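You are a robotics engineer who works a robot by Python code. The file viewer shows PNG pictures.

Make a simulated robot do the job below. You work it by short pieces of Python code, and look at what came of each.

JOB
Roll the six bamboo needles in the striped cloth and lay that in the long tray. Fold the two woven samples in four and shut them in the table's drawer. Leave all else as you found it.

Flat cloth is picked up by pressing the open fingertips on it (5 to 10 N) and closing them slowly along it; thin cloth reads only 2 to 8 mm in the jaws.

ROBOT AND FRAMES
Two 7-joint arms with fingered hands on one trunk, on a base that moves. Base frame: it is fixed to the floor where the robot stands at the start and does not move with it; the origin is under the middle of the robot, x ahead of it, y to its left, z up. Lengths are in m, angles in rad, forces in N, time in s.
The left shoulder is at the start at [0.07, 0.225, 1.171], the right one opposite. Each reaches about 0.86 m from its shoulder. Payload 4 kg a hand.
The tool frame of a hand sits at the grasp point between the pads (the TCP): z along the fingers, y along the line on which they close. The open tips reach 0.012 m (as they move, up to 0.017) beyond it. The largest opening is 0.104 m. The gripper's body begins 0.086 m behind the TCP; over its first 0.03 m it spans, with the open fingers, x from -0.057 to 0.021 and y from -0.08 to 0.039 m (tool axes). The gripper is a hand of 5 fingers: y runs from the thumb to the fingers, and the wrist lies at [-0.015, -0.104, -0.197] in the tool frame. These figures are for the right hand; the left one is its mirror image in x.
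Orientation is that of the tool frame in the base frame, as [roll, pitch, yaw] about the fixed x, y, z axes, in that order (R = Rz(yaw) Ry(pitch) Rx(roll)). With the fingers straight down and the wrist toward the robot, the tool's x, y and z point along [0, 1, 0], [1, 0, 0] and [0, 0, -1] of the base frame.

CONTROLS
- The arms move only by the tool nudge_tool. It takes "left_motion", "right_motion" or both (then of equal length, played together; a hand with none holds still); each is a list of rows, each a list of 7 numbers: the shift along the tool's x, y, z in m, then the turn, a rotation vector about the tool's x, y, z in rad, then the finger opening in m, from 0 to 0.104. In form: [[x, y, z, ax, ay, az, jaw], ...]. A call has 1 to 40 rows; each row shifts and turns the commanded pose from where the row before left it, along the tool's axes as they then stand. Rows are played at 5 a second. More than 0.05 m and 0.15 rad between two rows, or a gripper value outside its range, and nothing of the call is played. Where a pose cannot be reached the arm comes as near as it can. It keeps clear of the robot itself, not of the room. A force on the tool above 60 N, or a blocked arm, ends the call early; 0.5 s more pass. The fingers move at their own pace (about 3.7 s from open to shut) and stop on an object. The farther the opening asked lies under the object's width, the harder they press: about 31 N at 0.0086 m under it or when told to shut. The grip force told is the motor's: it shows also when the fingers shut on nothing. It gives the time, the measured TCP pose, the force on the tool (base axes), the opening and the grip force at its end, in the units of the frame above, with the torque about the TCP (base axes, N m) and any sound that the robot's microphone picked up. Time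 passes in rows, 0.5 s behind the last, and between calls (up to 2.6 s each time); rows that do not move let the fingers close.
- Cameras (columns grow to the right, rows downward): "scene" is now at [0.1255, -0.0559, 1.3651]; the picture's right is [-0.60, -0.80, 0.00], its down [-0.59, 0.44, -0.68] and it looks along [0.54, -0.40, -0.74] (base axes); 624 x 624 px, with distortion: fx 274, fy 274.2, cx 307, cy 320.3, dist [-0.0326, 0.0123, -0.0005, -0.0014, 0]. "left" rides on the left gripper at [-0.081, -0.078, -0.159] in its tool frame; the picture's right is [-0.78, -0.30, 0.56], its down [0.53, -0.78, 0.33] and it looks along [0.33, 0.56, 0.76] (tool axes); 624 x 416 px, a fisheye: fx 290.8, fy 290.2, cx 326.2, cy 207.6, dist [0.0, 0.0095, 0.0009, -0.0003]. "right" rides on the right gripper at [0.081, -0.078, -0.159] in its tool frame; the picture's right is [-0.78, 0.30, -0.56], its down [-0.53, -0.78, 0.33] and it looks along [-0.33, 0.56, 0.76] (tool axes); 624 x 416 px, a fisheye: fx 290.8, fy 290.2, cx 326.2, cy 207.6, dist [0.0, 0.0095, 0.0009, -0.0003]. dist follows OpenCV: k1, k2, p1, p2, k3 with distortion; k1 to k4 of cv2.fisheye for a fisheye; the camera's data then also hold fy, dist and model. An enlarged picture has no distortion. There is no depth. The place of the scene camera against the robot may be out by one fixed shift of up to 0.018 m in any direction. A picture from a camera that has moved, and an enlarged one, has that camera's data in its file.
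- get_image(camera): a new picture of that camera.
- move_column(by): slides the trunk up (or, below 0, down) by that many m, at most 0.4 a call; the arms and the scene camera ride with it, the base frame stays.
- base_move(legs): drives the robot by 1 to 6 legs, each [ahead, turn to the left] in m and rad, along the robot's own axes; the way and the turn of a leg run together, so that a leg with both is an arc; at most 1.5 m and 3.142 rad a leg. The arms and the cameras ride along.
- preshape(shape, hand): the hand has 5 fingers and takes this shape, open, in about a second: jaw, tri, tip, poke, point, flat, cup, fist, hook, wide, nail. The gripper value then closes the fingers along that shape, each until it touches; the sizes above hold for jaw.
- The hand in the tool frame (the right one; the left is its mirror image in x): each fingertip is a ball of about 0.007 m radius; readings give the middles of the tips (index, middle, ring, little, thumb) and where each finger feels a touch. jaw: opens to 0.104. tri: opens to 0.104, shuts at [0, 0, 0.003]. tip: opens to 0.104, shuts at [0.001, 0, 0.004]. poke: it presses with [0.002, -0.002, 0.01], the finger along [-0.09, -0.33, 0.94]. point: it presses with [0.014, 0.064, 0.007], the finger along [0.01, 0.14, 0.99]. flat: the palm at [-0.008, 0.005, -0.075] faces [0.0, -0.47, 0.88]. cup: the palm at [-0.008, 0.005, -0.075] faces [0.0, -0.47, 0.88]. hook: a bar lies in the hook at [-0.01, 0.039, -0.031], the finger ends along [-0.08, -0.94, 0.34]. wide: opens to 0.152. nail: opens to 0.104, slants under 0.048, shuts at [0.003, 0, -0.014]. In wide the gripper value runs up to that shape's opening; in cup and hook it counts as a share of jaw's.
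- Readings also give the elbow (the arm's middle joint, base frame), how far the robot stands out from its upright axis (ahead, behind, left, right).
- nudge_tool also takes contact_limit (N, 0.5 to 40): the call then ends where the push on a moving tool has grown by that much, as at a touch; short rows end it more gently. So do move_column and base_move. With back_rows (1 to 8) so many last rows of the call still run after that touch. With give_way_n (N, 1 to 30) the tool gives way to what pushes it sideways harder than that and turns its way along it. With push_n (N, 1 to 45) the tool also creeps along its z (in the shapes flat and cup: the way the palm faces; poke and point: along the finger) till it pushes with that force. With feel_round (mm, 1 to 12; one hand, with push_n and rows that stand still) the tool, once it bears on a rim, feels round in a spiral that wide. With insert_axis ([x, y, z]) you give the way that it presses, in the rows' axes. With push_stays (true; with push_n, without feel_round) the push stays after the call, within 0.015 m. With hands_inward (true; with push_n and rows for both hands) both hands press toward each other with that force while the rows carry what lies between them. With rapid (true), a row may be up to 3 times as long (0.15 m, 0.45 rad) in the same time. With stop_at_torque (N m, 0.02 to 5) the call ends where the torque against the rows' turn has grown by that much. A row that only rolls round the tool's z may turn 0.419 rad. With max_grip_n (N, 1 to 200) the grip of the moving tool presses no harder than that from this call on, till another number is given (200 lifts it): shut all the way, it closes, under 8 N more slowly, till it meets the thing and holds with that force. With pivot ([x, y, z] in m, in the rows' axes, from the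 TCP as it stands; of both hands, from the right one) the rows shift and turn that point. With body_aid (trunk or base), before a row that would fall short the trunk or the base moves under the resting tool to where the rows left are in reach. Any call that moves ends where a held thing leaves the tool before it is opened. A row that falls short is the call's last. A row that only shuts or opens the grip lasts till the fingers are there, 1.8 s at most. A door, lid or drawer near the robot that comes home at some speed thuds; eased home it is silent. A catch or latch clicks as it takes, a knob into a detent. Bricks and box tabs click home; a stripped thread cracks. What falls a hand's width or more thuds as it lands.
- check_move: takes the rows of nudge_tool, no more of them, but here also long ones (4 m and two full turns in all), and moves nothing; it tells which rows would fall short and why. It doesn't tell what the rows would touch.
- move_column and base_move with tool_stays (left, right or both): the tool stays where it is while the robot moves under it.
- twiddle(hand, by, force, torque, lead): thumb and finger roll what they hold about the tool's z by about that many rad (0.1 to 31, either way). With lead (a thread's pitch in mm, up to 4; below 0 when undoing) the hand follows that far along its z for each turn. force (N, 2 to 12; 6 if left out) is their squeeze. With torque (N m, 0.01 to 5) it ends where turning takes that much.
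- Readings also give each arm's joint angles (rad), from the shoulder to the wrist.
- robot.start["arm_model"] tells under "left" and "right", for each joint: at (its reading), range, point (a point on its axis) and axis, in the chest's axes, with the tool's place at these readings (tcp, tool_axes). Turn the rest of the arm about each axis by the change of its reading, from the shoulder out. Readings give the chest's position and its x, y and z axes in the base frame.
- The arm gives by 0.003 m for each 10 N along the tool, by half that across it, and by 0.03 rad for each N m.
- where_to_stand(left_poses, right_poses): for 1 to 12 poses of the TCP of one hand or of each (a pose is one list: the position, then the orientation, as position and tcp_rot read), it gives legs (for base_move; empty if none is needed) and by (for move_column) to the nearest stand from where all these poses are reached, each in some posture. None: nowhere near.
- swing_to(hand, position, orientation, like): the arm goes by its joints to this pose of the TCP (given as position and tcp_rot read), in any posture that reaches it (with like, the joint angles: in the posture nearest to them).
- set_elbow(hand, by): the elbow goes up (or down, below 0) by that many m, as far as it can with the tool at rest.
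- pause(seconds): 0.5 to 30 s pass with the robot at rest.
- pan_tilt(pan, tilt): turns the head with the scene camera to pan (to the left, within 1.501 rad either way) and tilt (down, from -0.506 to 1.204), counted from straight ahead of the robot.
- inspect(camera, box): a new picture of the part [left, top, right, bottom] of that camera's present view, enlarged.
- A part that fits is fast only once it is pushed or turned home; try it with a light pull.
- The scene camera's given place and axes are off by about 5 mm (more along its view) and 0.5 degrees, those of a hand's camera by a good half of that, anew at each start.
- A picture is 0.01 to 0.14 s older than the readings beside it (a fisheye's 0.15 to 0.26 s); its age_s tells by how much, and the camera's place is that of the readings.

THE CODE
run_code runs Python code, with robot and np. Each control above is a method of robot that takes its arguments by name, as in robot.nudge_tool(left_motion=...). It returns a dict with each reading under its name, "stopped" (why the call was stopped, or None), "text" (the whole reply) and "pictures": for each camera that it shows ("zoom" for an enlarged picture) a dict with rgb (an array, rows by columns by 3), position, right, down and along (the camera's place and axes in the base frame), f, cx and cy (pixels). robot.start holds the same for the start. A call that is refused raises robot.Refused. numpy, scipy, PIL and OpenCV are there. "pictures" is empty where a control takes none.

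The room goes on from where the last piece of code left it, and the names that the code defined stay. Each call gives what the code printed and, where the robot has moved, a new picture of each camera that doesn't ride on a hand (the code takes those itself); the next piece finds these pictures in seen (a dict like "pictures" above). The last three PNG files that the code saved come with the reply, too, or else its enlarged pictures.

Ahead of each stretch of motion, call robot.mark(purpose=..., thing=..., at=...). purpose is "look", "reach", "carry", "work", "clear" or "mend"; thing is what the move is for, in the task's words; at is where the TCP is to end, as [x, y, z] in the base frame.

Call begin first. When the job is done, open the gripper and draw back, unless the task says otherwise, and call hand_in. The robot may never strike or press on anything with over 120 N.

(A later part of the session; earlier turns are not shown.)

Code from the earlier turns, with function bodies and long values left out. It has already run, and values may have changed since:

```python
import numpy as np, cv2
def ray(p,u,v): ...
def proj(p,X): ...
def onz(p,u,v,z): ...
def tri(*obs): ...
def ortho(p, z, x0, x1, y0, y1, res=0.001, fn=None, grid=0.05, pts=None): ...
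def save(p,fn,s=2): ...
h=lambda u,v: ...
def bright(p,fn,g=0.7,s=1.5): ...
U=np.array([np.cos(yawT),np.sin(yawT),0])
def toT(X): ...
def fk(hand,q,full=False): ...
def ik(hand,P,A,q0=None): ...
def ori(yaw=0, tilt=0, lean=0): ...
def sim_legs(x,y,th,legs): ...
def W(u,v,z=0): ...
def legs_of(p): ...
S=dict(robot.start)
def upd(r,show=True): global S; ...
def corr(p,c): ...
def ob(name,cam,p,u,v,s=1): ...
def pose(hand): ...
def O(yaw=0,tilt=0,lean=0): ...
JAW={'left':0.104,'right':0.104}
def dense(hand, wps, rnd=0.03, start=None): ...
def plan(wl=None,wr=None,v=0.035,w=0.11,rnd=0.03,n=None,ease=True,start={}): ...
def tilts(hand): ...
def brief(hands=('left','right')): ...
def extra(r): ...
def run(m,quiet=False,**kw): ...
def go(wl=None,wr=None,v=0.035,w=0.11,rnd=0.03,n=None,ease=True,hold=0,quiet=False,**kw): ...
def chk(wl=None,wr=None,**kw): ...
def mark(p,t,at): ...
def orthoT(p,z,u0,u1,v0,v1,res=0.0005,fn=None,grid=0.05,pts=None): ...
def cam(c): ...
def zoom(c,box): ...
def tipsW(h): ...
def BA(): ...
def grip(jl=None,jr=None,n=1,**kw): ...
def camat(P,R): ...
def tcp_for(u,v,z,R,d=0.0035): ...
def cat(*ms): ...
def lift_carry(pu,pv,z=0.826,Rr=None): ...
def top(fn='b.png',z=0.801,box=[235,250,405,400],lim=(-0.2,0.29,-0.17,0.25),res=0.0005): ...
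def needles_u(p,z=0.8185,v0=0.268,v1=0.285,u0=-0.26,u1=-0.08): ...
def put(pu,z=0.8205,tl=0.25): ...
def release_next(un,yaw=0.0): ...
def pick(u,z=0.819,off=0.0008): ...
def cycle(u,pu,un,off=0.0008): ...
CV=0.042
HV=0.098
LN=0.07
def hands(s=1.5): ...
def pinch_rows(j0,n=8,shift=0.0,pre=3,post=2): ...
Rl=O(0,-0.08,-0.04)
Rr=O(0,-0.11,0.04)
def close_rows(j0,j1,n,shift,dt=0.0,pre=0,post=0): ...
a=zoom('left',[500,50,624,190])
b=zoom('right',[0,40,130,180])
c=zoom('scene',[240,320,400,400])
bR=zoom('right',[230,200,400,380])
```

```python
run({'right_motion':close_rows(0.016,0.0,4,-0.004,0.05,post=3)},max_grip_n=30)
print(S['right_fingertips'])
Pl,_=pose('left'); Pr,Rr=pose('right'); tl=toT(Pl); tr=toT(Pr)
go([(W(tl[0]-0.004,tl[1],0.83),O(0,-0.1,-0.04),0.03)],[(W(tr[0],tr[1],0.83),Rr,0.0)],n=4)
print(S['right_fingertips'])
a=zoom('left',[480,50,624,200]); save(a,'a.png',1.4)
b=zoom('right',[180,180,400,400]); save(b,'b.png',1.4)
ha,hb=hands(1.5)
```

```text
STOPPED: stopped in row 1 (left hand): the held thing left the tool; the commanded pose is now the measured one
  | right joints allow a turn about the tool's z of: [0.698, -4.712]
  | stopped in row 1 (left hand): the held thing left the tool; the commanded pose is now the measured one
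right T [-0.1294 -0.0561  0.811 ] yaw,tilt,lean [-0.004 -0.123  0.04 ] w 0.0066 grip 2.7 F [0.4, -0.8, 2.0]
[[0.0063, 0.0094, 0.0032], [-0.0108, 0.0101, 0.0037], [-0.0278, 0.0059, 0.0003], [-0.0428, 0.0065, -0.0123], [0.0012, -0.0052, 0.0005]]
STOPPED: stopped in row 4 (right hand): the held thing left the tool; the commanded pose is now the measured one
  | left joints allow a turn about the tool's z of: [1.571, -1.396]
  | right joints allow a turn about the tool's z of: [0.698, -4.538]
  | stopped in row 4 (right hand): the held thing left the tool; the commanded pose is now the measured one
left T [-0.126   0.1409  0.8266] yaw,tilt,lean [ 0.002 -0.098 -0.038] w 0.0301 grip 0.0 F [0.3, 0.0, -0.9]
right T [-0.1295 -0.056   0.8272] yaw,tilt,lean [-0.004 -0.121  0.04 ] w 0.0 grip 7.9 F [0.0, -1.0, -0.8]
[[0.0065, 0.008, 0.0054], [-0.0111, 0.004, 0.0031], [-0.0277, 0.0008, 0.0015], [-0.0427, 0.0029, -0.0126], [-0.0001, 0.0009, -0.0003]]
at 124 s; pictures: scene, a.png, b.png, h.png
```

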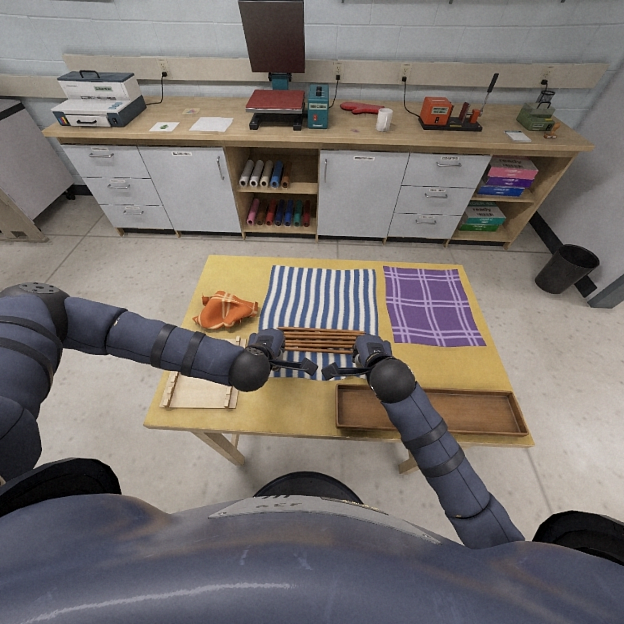

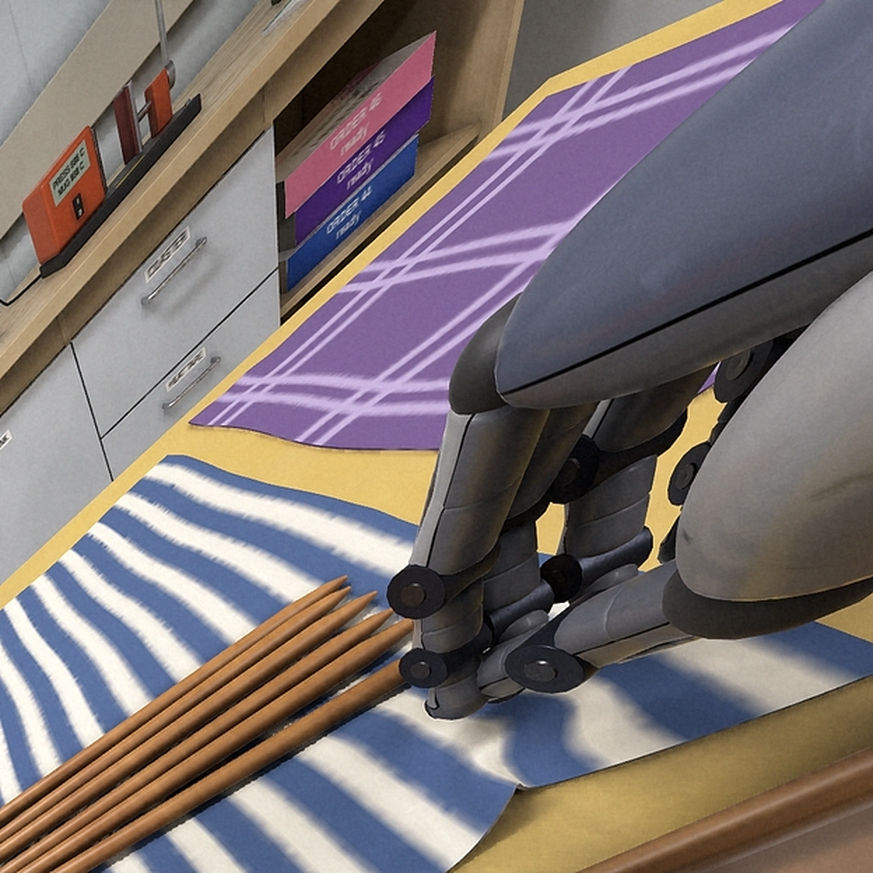

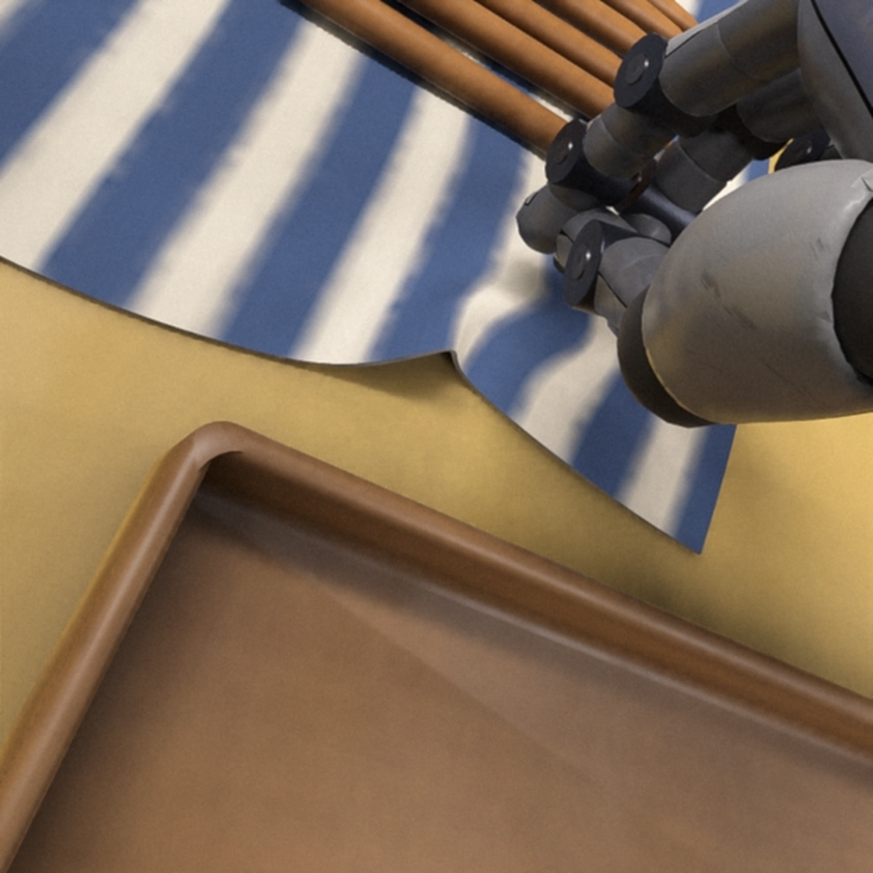

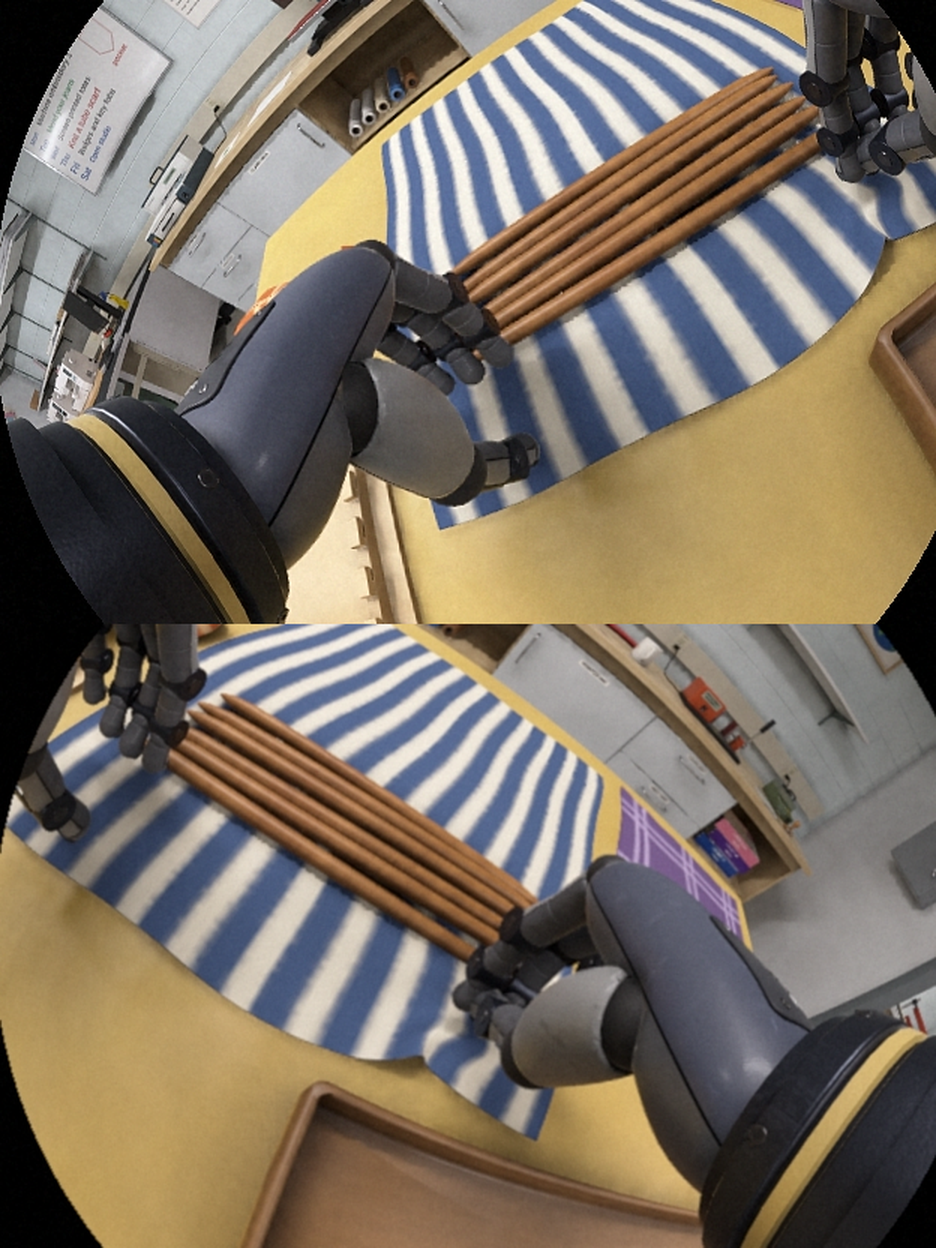

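```python
Rl=O(0,-0.13,-0.03); Rr=O(0,-0.13,0.03)
def tcp_thumb(u,v,z,R,y=-0.059): return W(u,v,z)-R@np.array([0,y,0.002])
gl=tcp_thumb(-0.143,CV+HV+0.003,0.8165,Rl); gr=tcp_thumb(-0.139,CV-HV-0.003,0.8165,Rr)
mark('mend','striped cloth',gl)
up=np.array([0,0,0.012])
m=plan([(gl+up,Rl,0.104),(gl,Rl,0.104)],[(gr+up,Rr,0.104),(gr,Rr,0.104)],n=16,rnd=0.008)
for k in m:
    for row in m[k]: row[6]=0.104
run(m,max_grip_n=20)
print([toT(tipsW(h)[4]) for h in ('left','right')],[toT(tipsW(h)[1]) for h in ('left','right')])
a=zoom('left',[480,50,624,230]); save(a,'a.png',1.3)
ha,hb=hands(1.5)
orthoT(hb,0.801,-0.2,0.05,-0.16,0.25,res=0.0005,fn='b.png',grid=0.02,pts=[toT(x) for x in np.r_[tipsW('left'),tipsW('right')]])
```

```text
| left joints allow a turn about the tool's z of: [6.283, -1.571]
  | right joints allow a turn about the tool's z of: [0.698, -4.189]
left T [-0.0844  0.1427  0.8259] yaw,tilt,lean [-0.001 -0.131 -0.035] w 0.0976 grip 0.3 F [0.0, 0.3, -0.5]
right T [-0.0807 -0.0593  0.8268] yaw,tilt,lean [-0.002 -0.13   0.033] w 0.0976 grip 0.0 F [0.6, 0.2, -0.7]
[array([-0.1434,  0.1422,  0.8175]), array([-0.1388, -0.0591,  0.8187])] [array([-0.0246,  0.1539,  0.8291]), array([-0.0218, -0.0706,  0.8298])]
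at 130 s; pictures: scene, a.png, h.png, b.png
```

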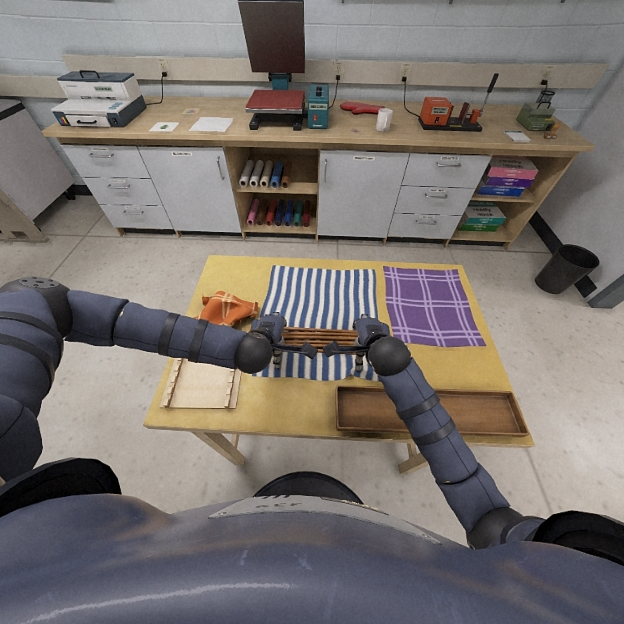

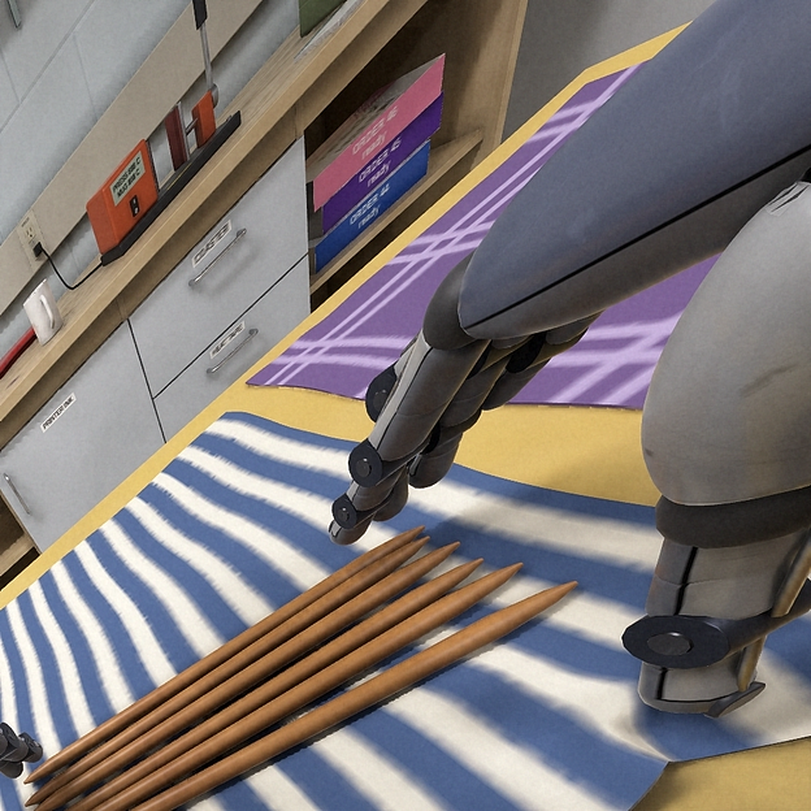

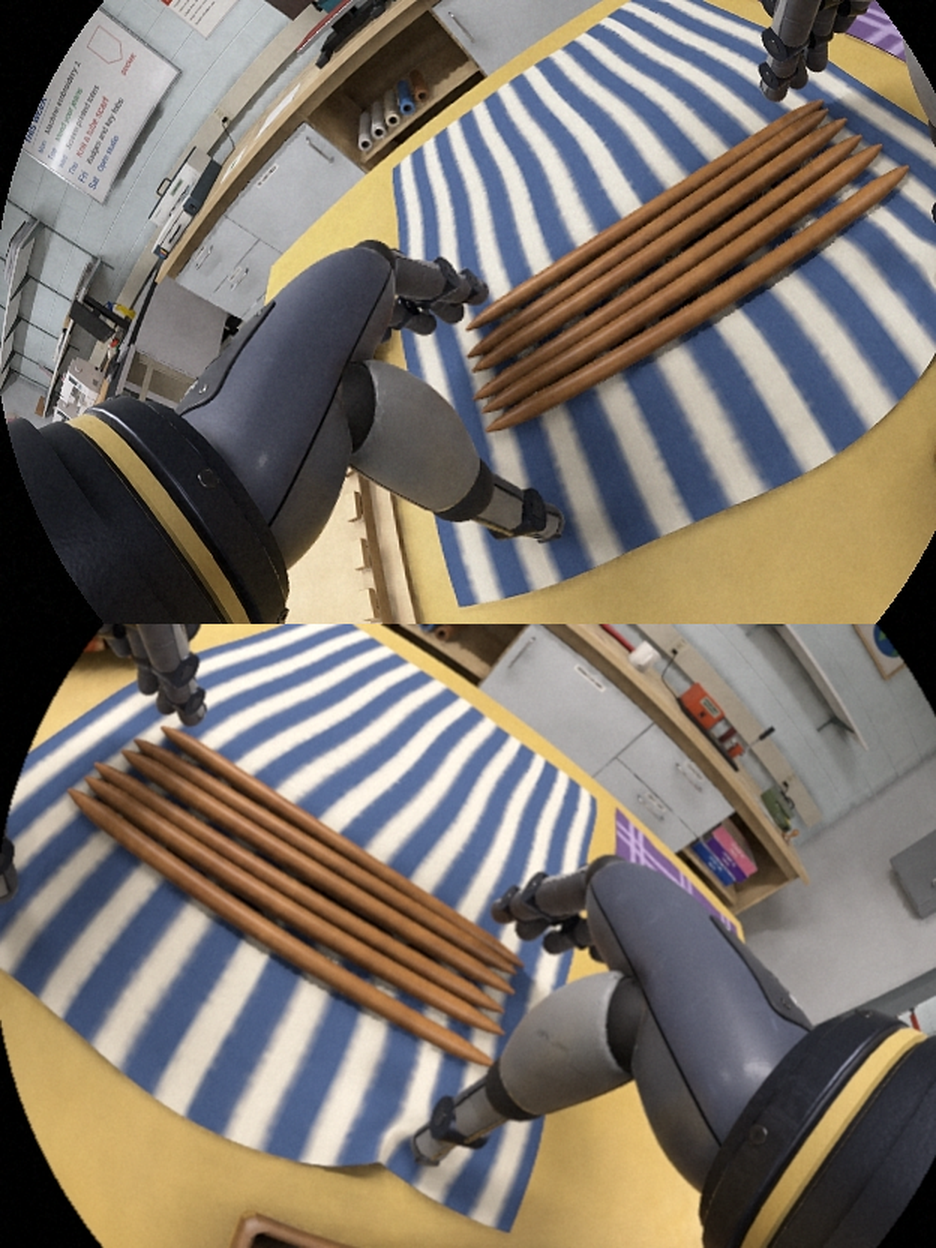

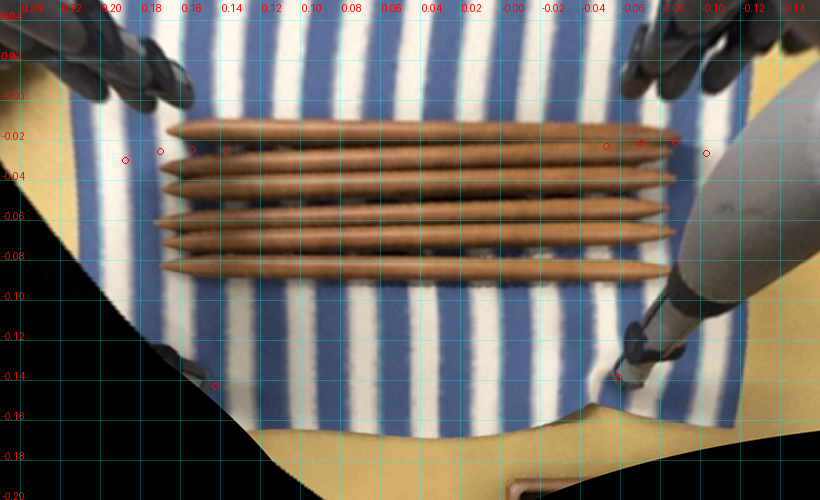

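```python
print(S['chest position'],S['chest axes'],S['robot x, y, heading'])
zs=zoom('scene',[135,245,545,455]); orthoT(zs,0.801,-0.32,0.3,-0.47,0.46,res=0.0008,fn='a.png')
orthoT(ha,0.801,-0.2,0.05,-0.16,0.25,res=0.0005,fn='b.png',grid=0.02,pts=[toT(x) for x in np.r_[tipsW('left'),tipsW('right')]])
```

```text
[0.1827, -0.2108, 1.2506] [[0.9754, -0.2204, 0.0], [0.2204, 0.9754, -0.0002], [0.0, 0.0001, 1.0]] [0.1856, -0.2076, -0.22]
at 132 s; pictures: a.png, b.png
```

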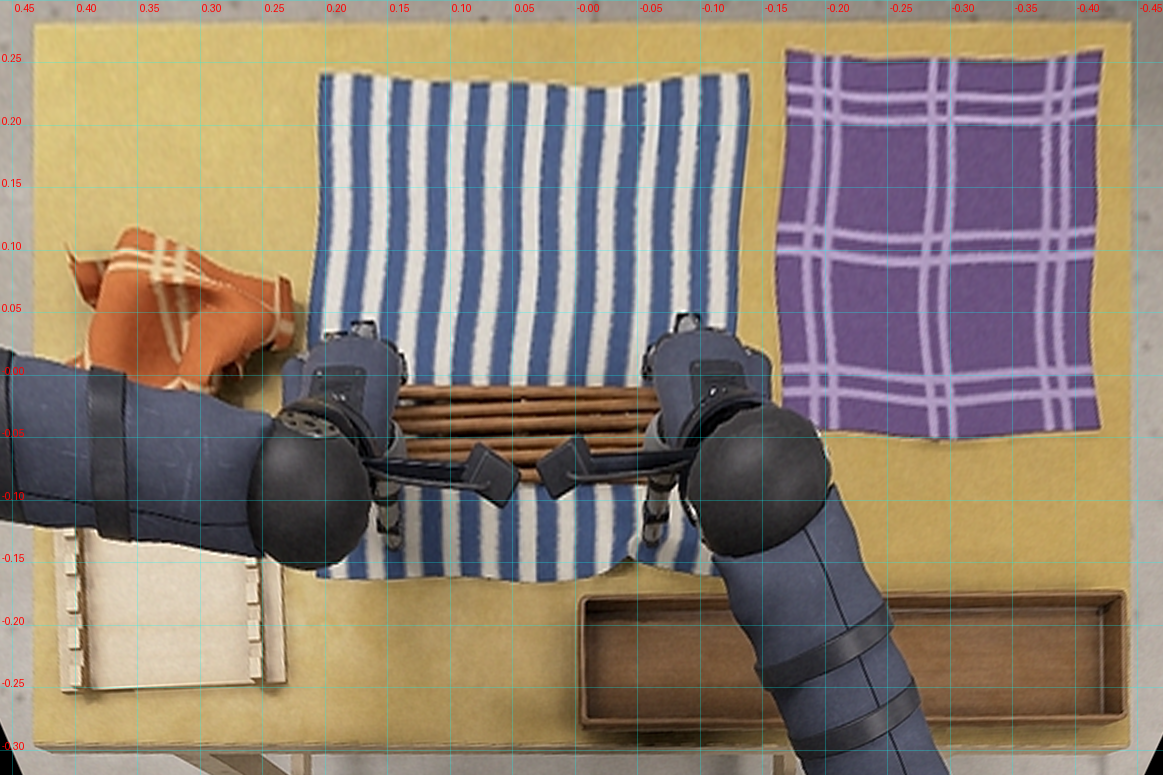

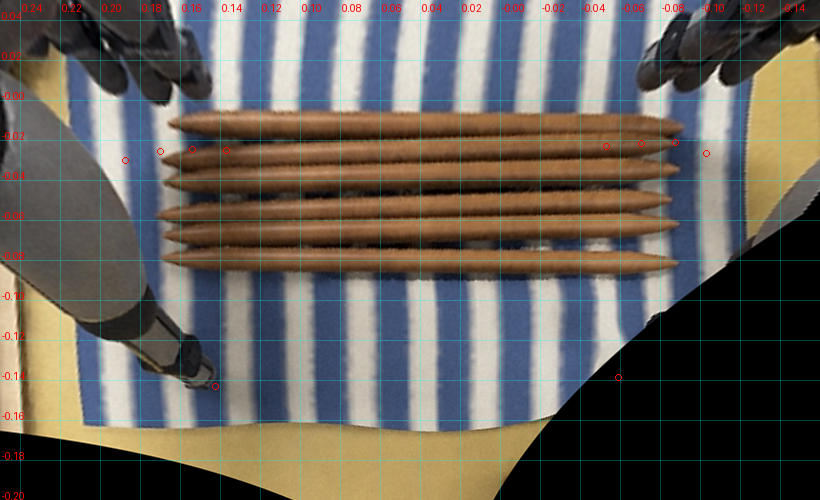

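```python
gl=tcp_thumb(-0.157,CV+HV+0.003,0.811,Rl); gr=tcp_thumb(-0.152,CV-HV-0.008,0.811,Rr)
go([(gl+[0,0,0.006],Rl,0.104),(gl,Rl,0.104)],[(gr+[0,0,0.006],Rr,0.104),(gr,Rr,0.104)],n=4,rnd=0.004,ease=False)
mark('work','striped cloth',gl+0.03*U)
Pl,Ql=pose('left'); Pr,Qr=pose('right')
m=plan([(Pl+0.028*U,Ql,0.104)],[(Pr+0.024*U,Qr,0.104)],n=7,ease=False)
for k in m: m[k]=[[0,0,0,0,0,0,0.104]]*3+m[k]
run(m,push_n=4)
print([toT(tipsW(h)[4]) for h in ('left','right')],[toT(tipsW(h)[1]) for h in ('left','right')])
a=zoom('left',[480,50,624,230]); save(a,'a.png',1.3)
ha,hb=hands(1.6)
```

```text
| left joints allow a turn about the tool's z of: [6.283, -1.571]
  | right joints allow a turn about the tool's z of: [0.698, -4.363]
left T [-0.0986  0.1437  0.8208] yaw,tilt,lean [-0.001 -0.13  -0.026] w 0.0976 grip 0.0 F [0.4, -0.4, 0.0]
right T [-0.0935 -0.0642  0.8205] yaw,tilt,lean [ 0.004 -0.13   0.031] w 0.0976 grip 0.0 F [0.4, -0.4, -1.1]
  | left joints allow a turn about the tool's z of: [6.283, -1.745]
  | right joints allow a turn about the tool's z of: [0.698, -4.014]
left T [-0.0701  0.1437  0.8175] yaw,tilt,lean [-0.001 -0.126 -0.026] w 0.1039 grip 0.0 F [-0.9, 0.3, 2.2]
right T [-0.0694 -0.0631  0.8135] yaw,tilt,lean [ 0.006 -0.124  0.033] w 0.0994 grip 0.0 F [-0.6, 0.1, 1.8]
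[array([-0.1284,  0.1444,  0.8074]), array([-0.1346, -0.0641,  0.8074])] [array([-0.0103,  0.1548,  0.8205]), array([-0.0103, -0.0739,  0.8161])]
at 138 s; pictures: scene, a.png, h.png
```

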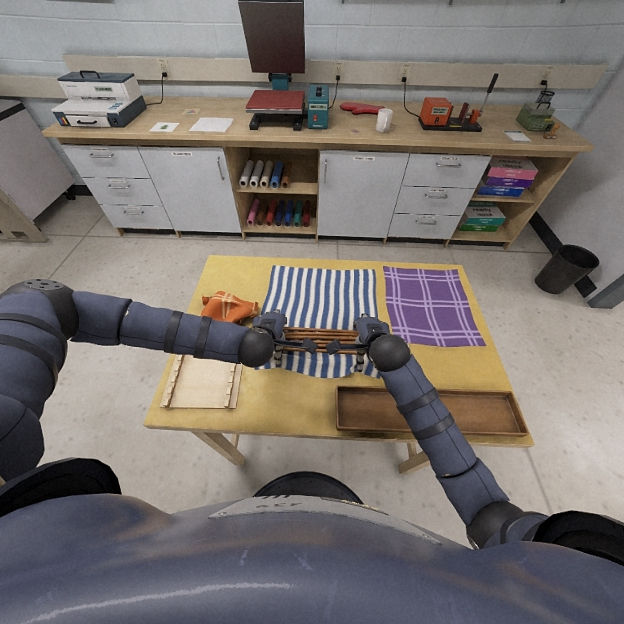

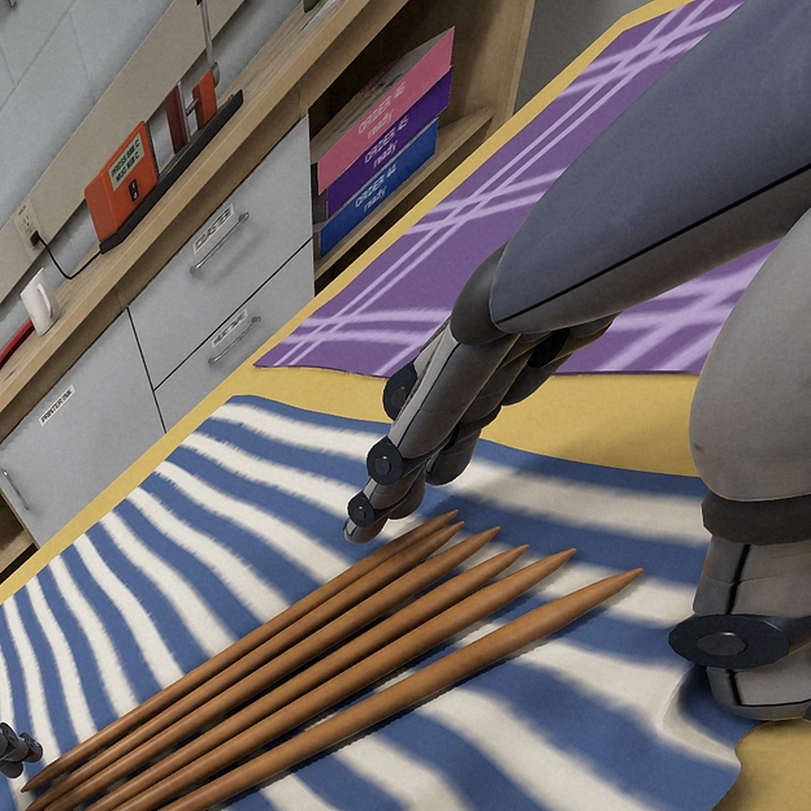

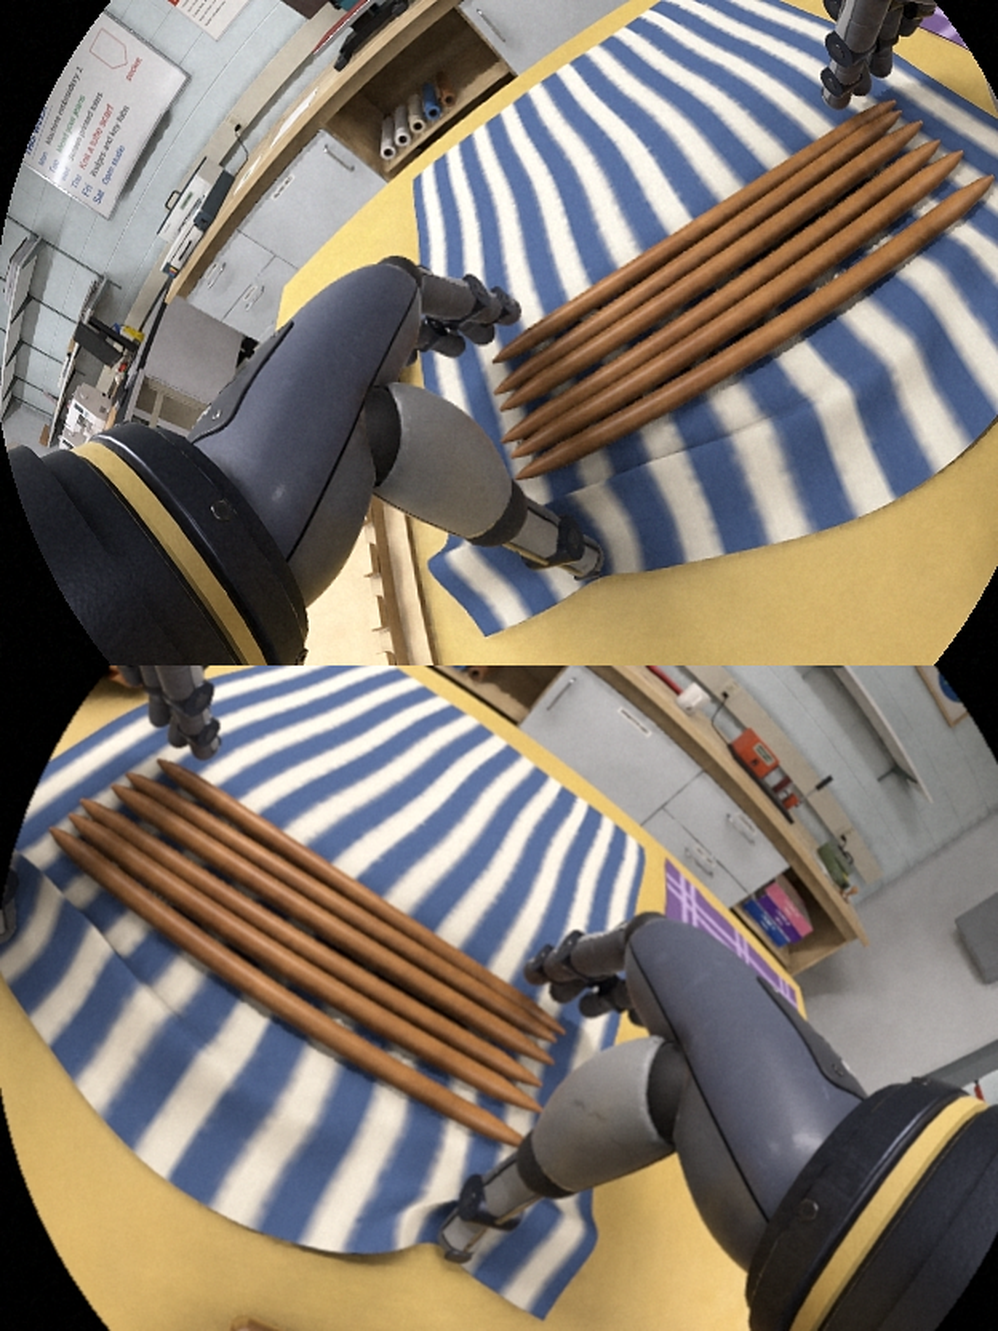

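```python
def by_thumb(u,v,z,tl,j,ln):
    R=O(0,tl,ln); y=-(j/2+0.0075); return (W(u,v,z)-R@np.array([0,y,0.0028]),R,j)
vl=0.1437; vr=-0.0635
wl=[by_thumb(-0.126,vl,0.8072,-0.145,0.095,-0.03),by_thumb(-0.122,vl,0.8082,-0.17,0.07,-0.03),by_thumb(-0.119,vl,0.8092,-0.22,0.045,-0.03)]
wr=[by_thumb(-0.126,vr,0.8062,-0.15,0.095,0.03),by_thumb(-0.121,vr,0.8075,-0.175,0.07,0.03),by_thumb(-0.118,vr,0.8088,-0.22,0.045,0.03)]
mark('work','striped cloth',wl[-1][0])
def seq(wl,wr,ns):
    ms=[]; st={}; keep=dict(JAW)
    for i,n in enumerate(ns):
        ms.append(plan([wl[i]] if wl else None,[wr[i]] if wr else None,n=n,ease=False,start=st,rnd=0)); st={}
        for h,w in (('left',wl),('right',wr)):
            if w: st[h]=(w[i][0],w[i][1]); JAW[h]=w[i][2]
    JAW.update(keep); return cat(*ms)
run(seq(wl,wr,[3,5,5]))
print([toT(tipsW(h)[4]) for h in ('left','right')],[toT(tipsW(h)[1]) for h in ('left','right')])
a=zoom('left',[480,50,624,230]); save(a,'a.png',1.2)
b=zoom('right',[0,50,144,230]); save(b,'b.png',1.2)
ha,hb=hands(1.6)
```

```text
| right_touch: [-, -, -, -, [0.0038, -0.0289, 0.0118]]
  | left joints allow a turn about the tool's z of: [6.109, -1.571]
  | right joints allow a turn about the tool's z of: [0.524, -4.887]
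left T [-0.09    0.1441  0.8183] yaw,tilt,lean [ 0.003 -0.22  -0.026] w 0.0441 grip 0.1 F [1.0, 0.2, 2.5]
right T [-0.0889 -0.0643  0.8169] yaw,tilt,lean [-0.002 -0.227  0.029] w 0.0406 grip 0.1 F [0.5, -1.4, 1.5]
[array([-0.1158,  0.1435,  0.8102]), array([-0.1139, -0.064 ,  0.8087])] [array([-0.0595,  0.1559,  0.8207]), array([-0.06  , -0.0754,  0.8198])]
at 142 s; pictures: scene, a.png, b.png, h.png
```

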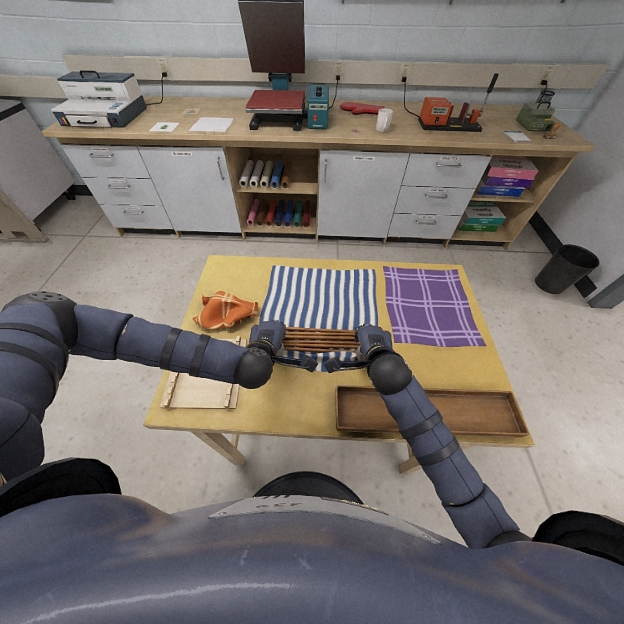

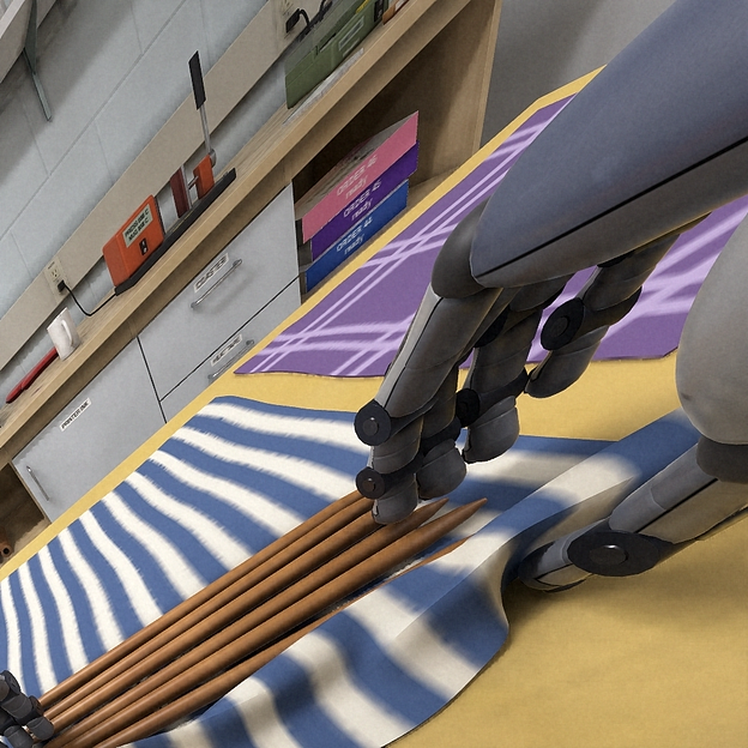

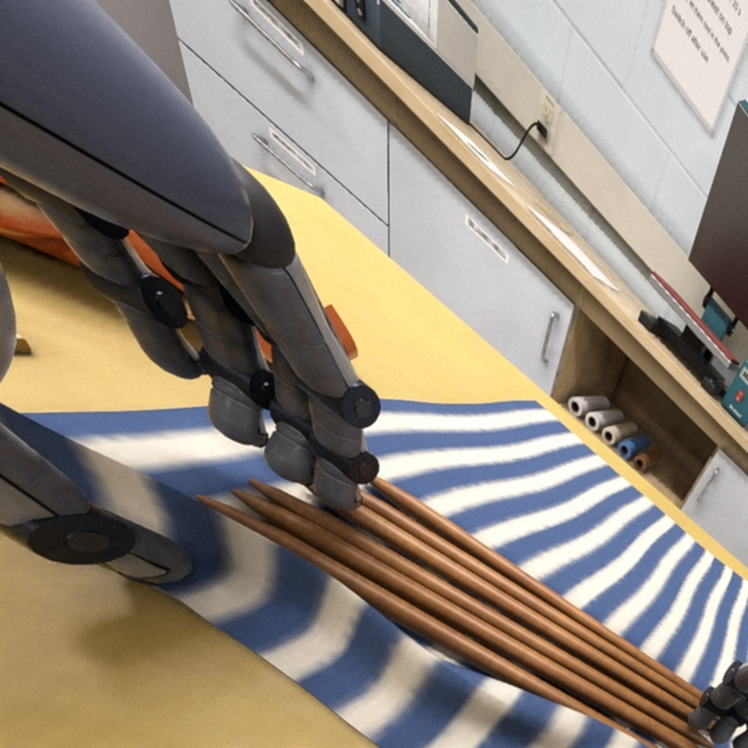

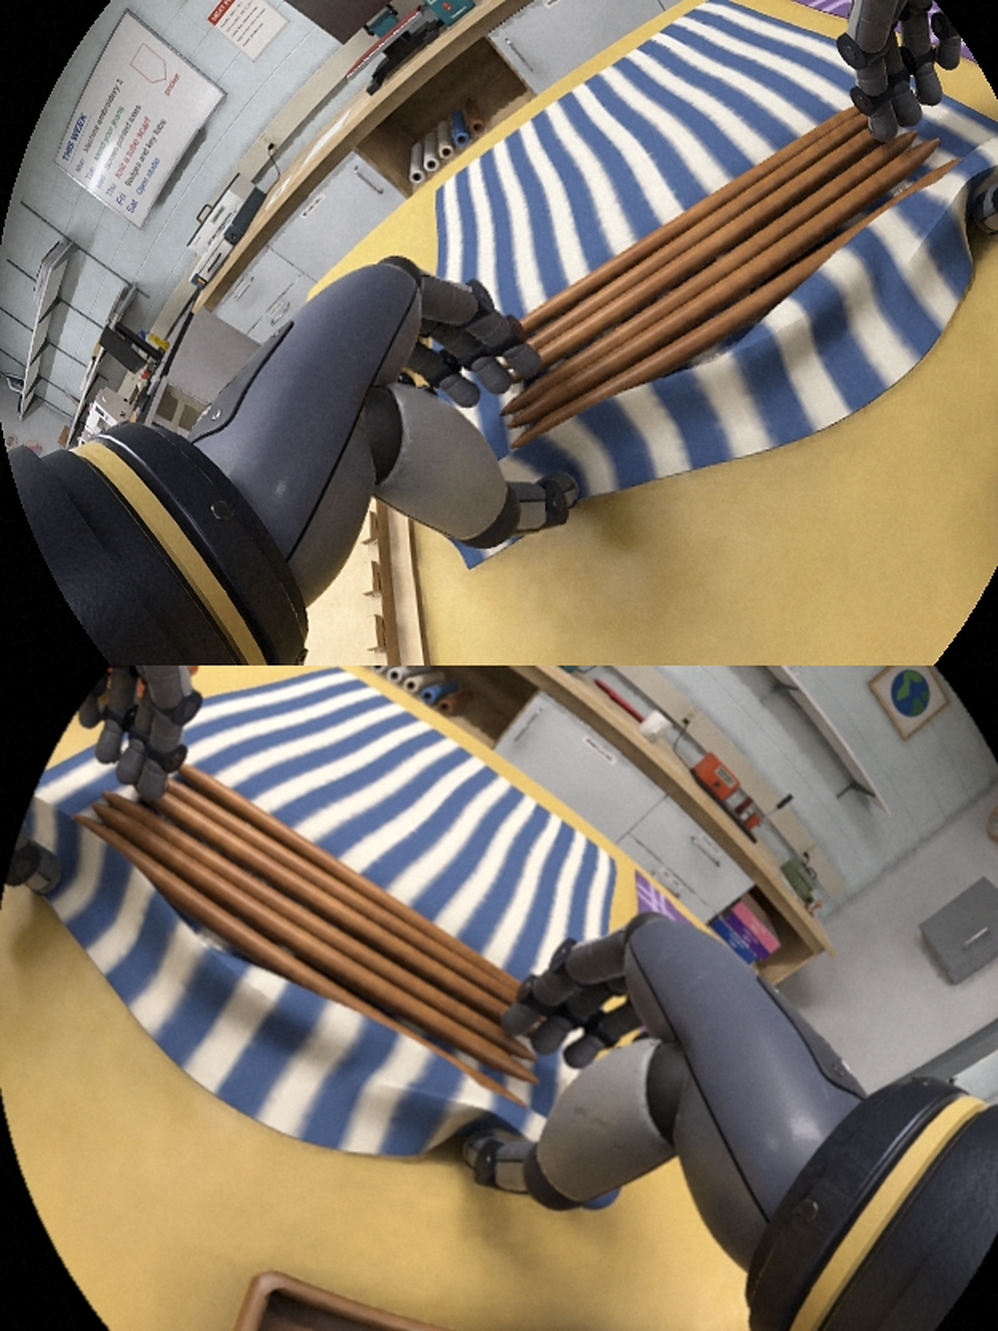

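```python
wl=[by_thumb(-0.118,vl,0.8099,-0.29,0.02,-0.03),by_thumb(-0.117,vl,0.8097,-0.25,0.008,-0.03),by_thumb(-0.115,vl,0.8097,-0.16,0.0,-0.03)]
wr=[by_thumb(-0.118,vr,0.8097,-0.29,0.02,0.03),by_thumb(-0.117,vr,0.8095,-0.25,0.008,0.03),by_thumb(-0.115,vr,0.8095,-0.16,0.0,0.03)]
m=seq(wl,wr,[6,3,3])
for k in m: m[k]+=[[0,0,0,0,0,0,0.0]]*2
run(m,max_grip_n=20)
print(S['left_fingertips'],S['right_fingertips'])
a=zoom('left',[480,50,624,230]); save(a,'a.png',1.2)
b=zoom('right',[0,50,144,230]); save(b,'b.png',1.2)
ha,hb=hands(1.6)
```

```text
| left_mean force: [-0.25, -0.08, 1.99]
  | right_mean force: [0.48, -0.69, -0.97]
  | left joints allow a turn about the tool's z of: [6.109, -1.571]
  | right joints allow a turn about the tool's z of: [0.698, -4.538]
left T [-0.1088  0.144   0.8123] yaw,tilt,lean [-0.    -0.165 -0.034] w 0.0056 grip 10.5 F [-0.1, -0.4, 2.1]
right T [-0.1082 -0.0637  0.8134] yaw,tilt,lean [-0.004 -0.163  0.029] w 0.0 grip 19.9 F [0.2, 0.2, -0.7]
[[-0.0061, 0.0096, 0.0044], [0.0115, 0.0085, 0.0036], [0.0272, 0.0059, 0.0001], [0.0425, 0.0081, -0.0117], [-0.0009, -0.0036, 0.0018]] [[0.0061, 0.0086, 0.0042], [-0.0116, 0.0035, 0.0055], [-0.0281, 0.0009, 0.0003], [-0.0437, 0.0029, -0.0122], [0.0005, -0.0076, 0.0025]]
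at 147 s; pictures: scene, a.png, b.png, h.png
```

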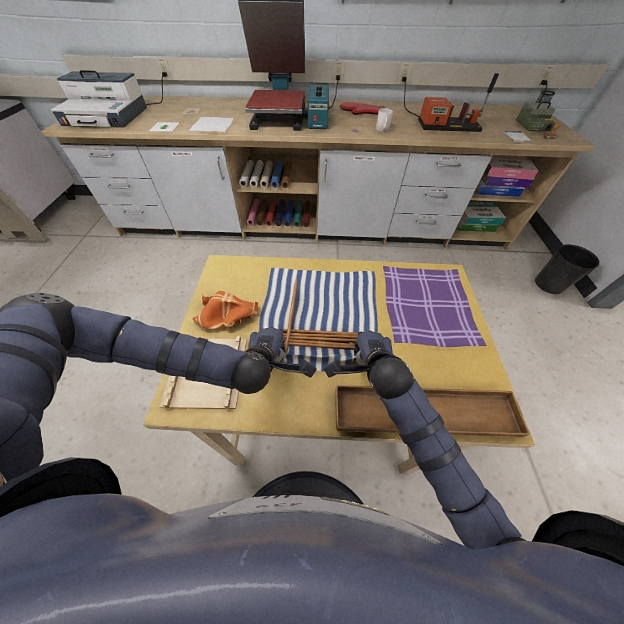

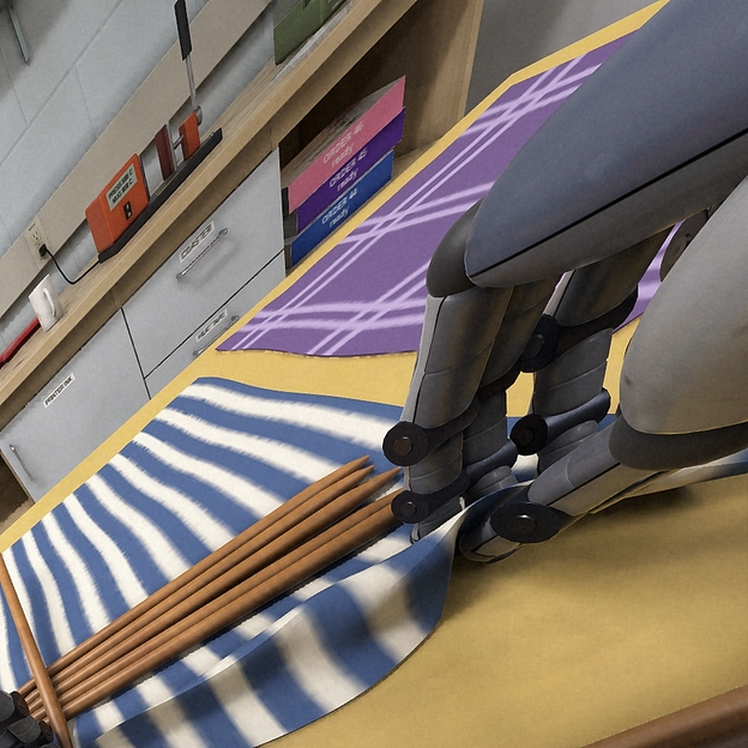

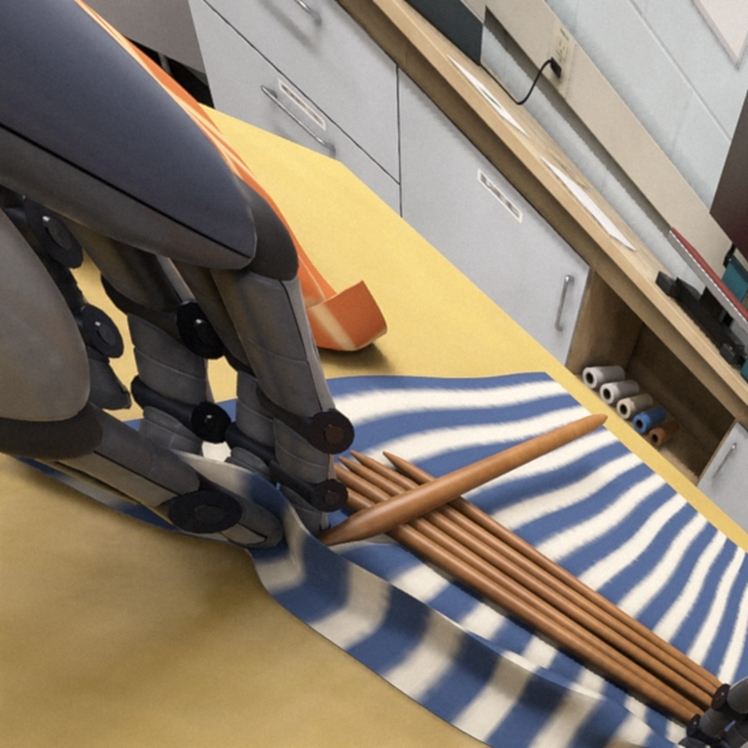

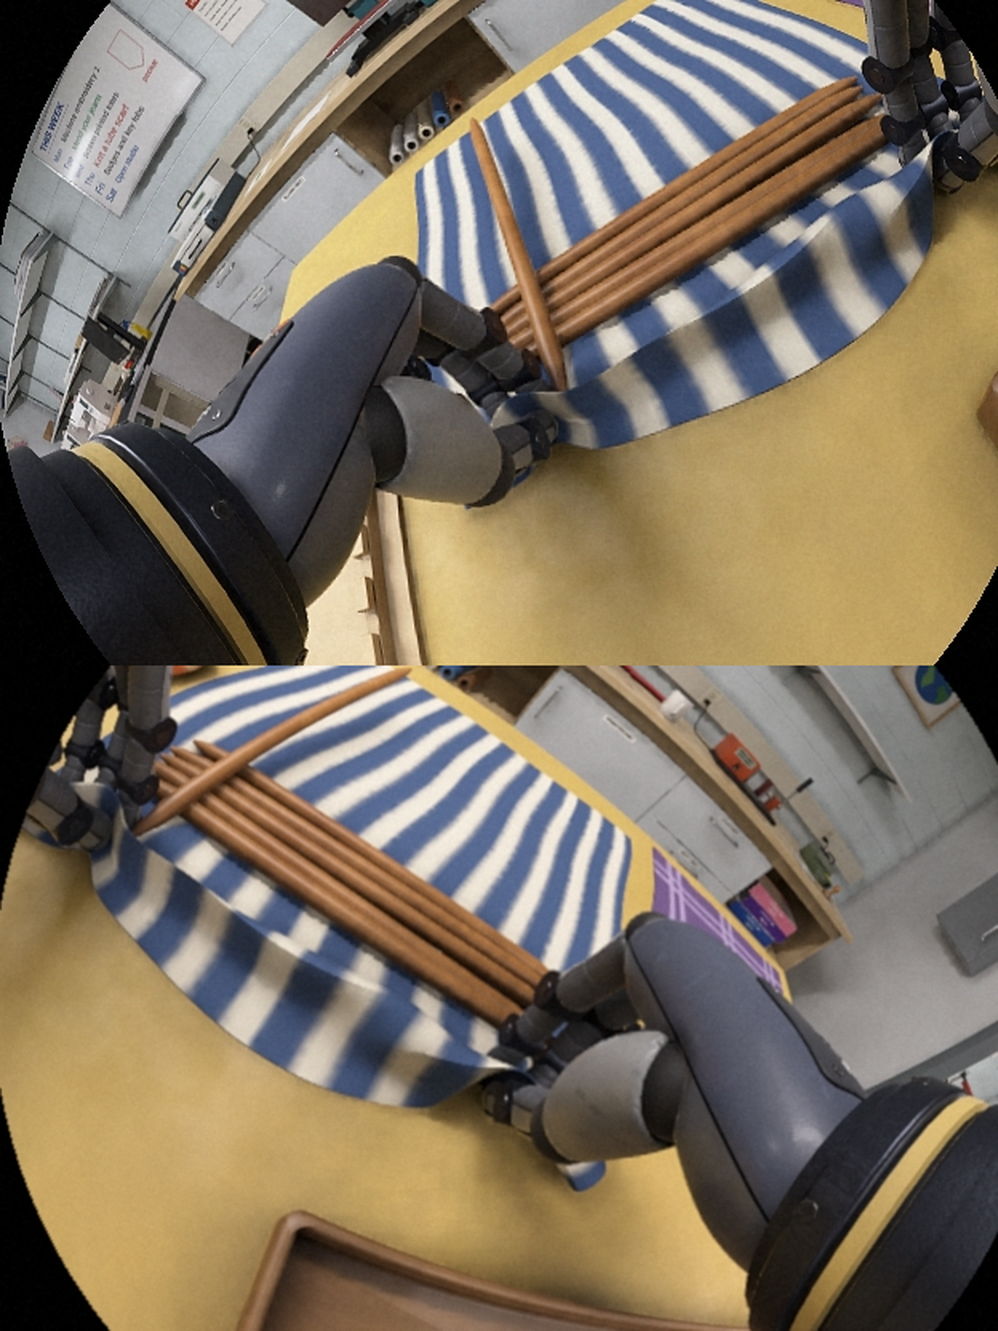

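```python
a=zoom('left',[260,50,420,300]); save(a,'a.png',1.5)
b=zoom('right',[20,0,270,140]); save(b,'b.png',1.5)
c=zoom('scene',[240,260,400,400]); save(c,'c.png',1.6)
print('far tip',toT(tri((ha,473/1.6,118/1.6),(hb,410/1.6,(669-665.6)/1.6))[0]),'near tip',toT(tri((ha,562/1.6,390/1.6),(hb,135/1.6,(833-665.6)/1.6))[0]))
```

```text
far tip [0.1377 0.1163 0.8405] near tip [-0.0989  0.1283  0.8105]
at 147 s; pictures: a.png, b.png, c.png
```

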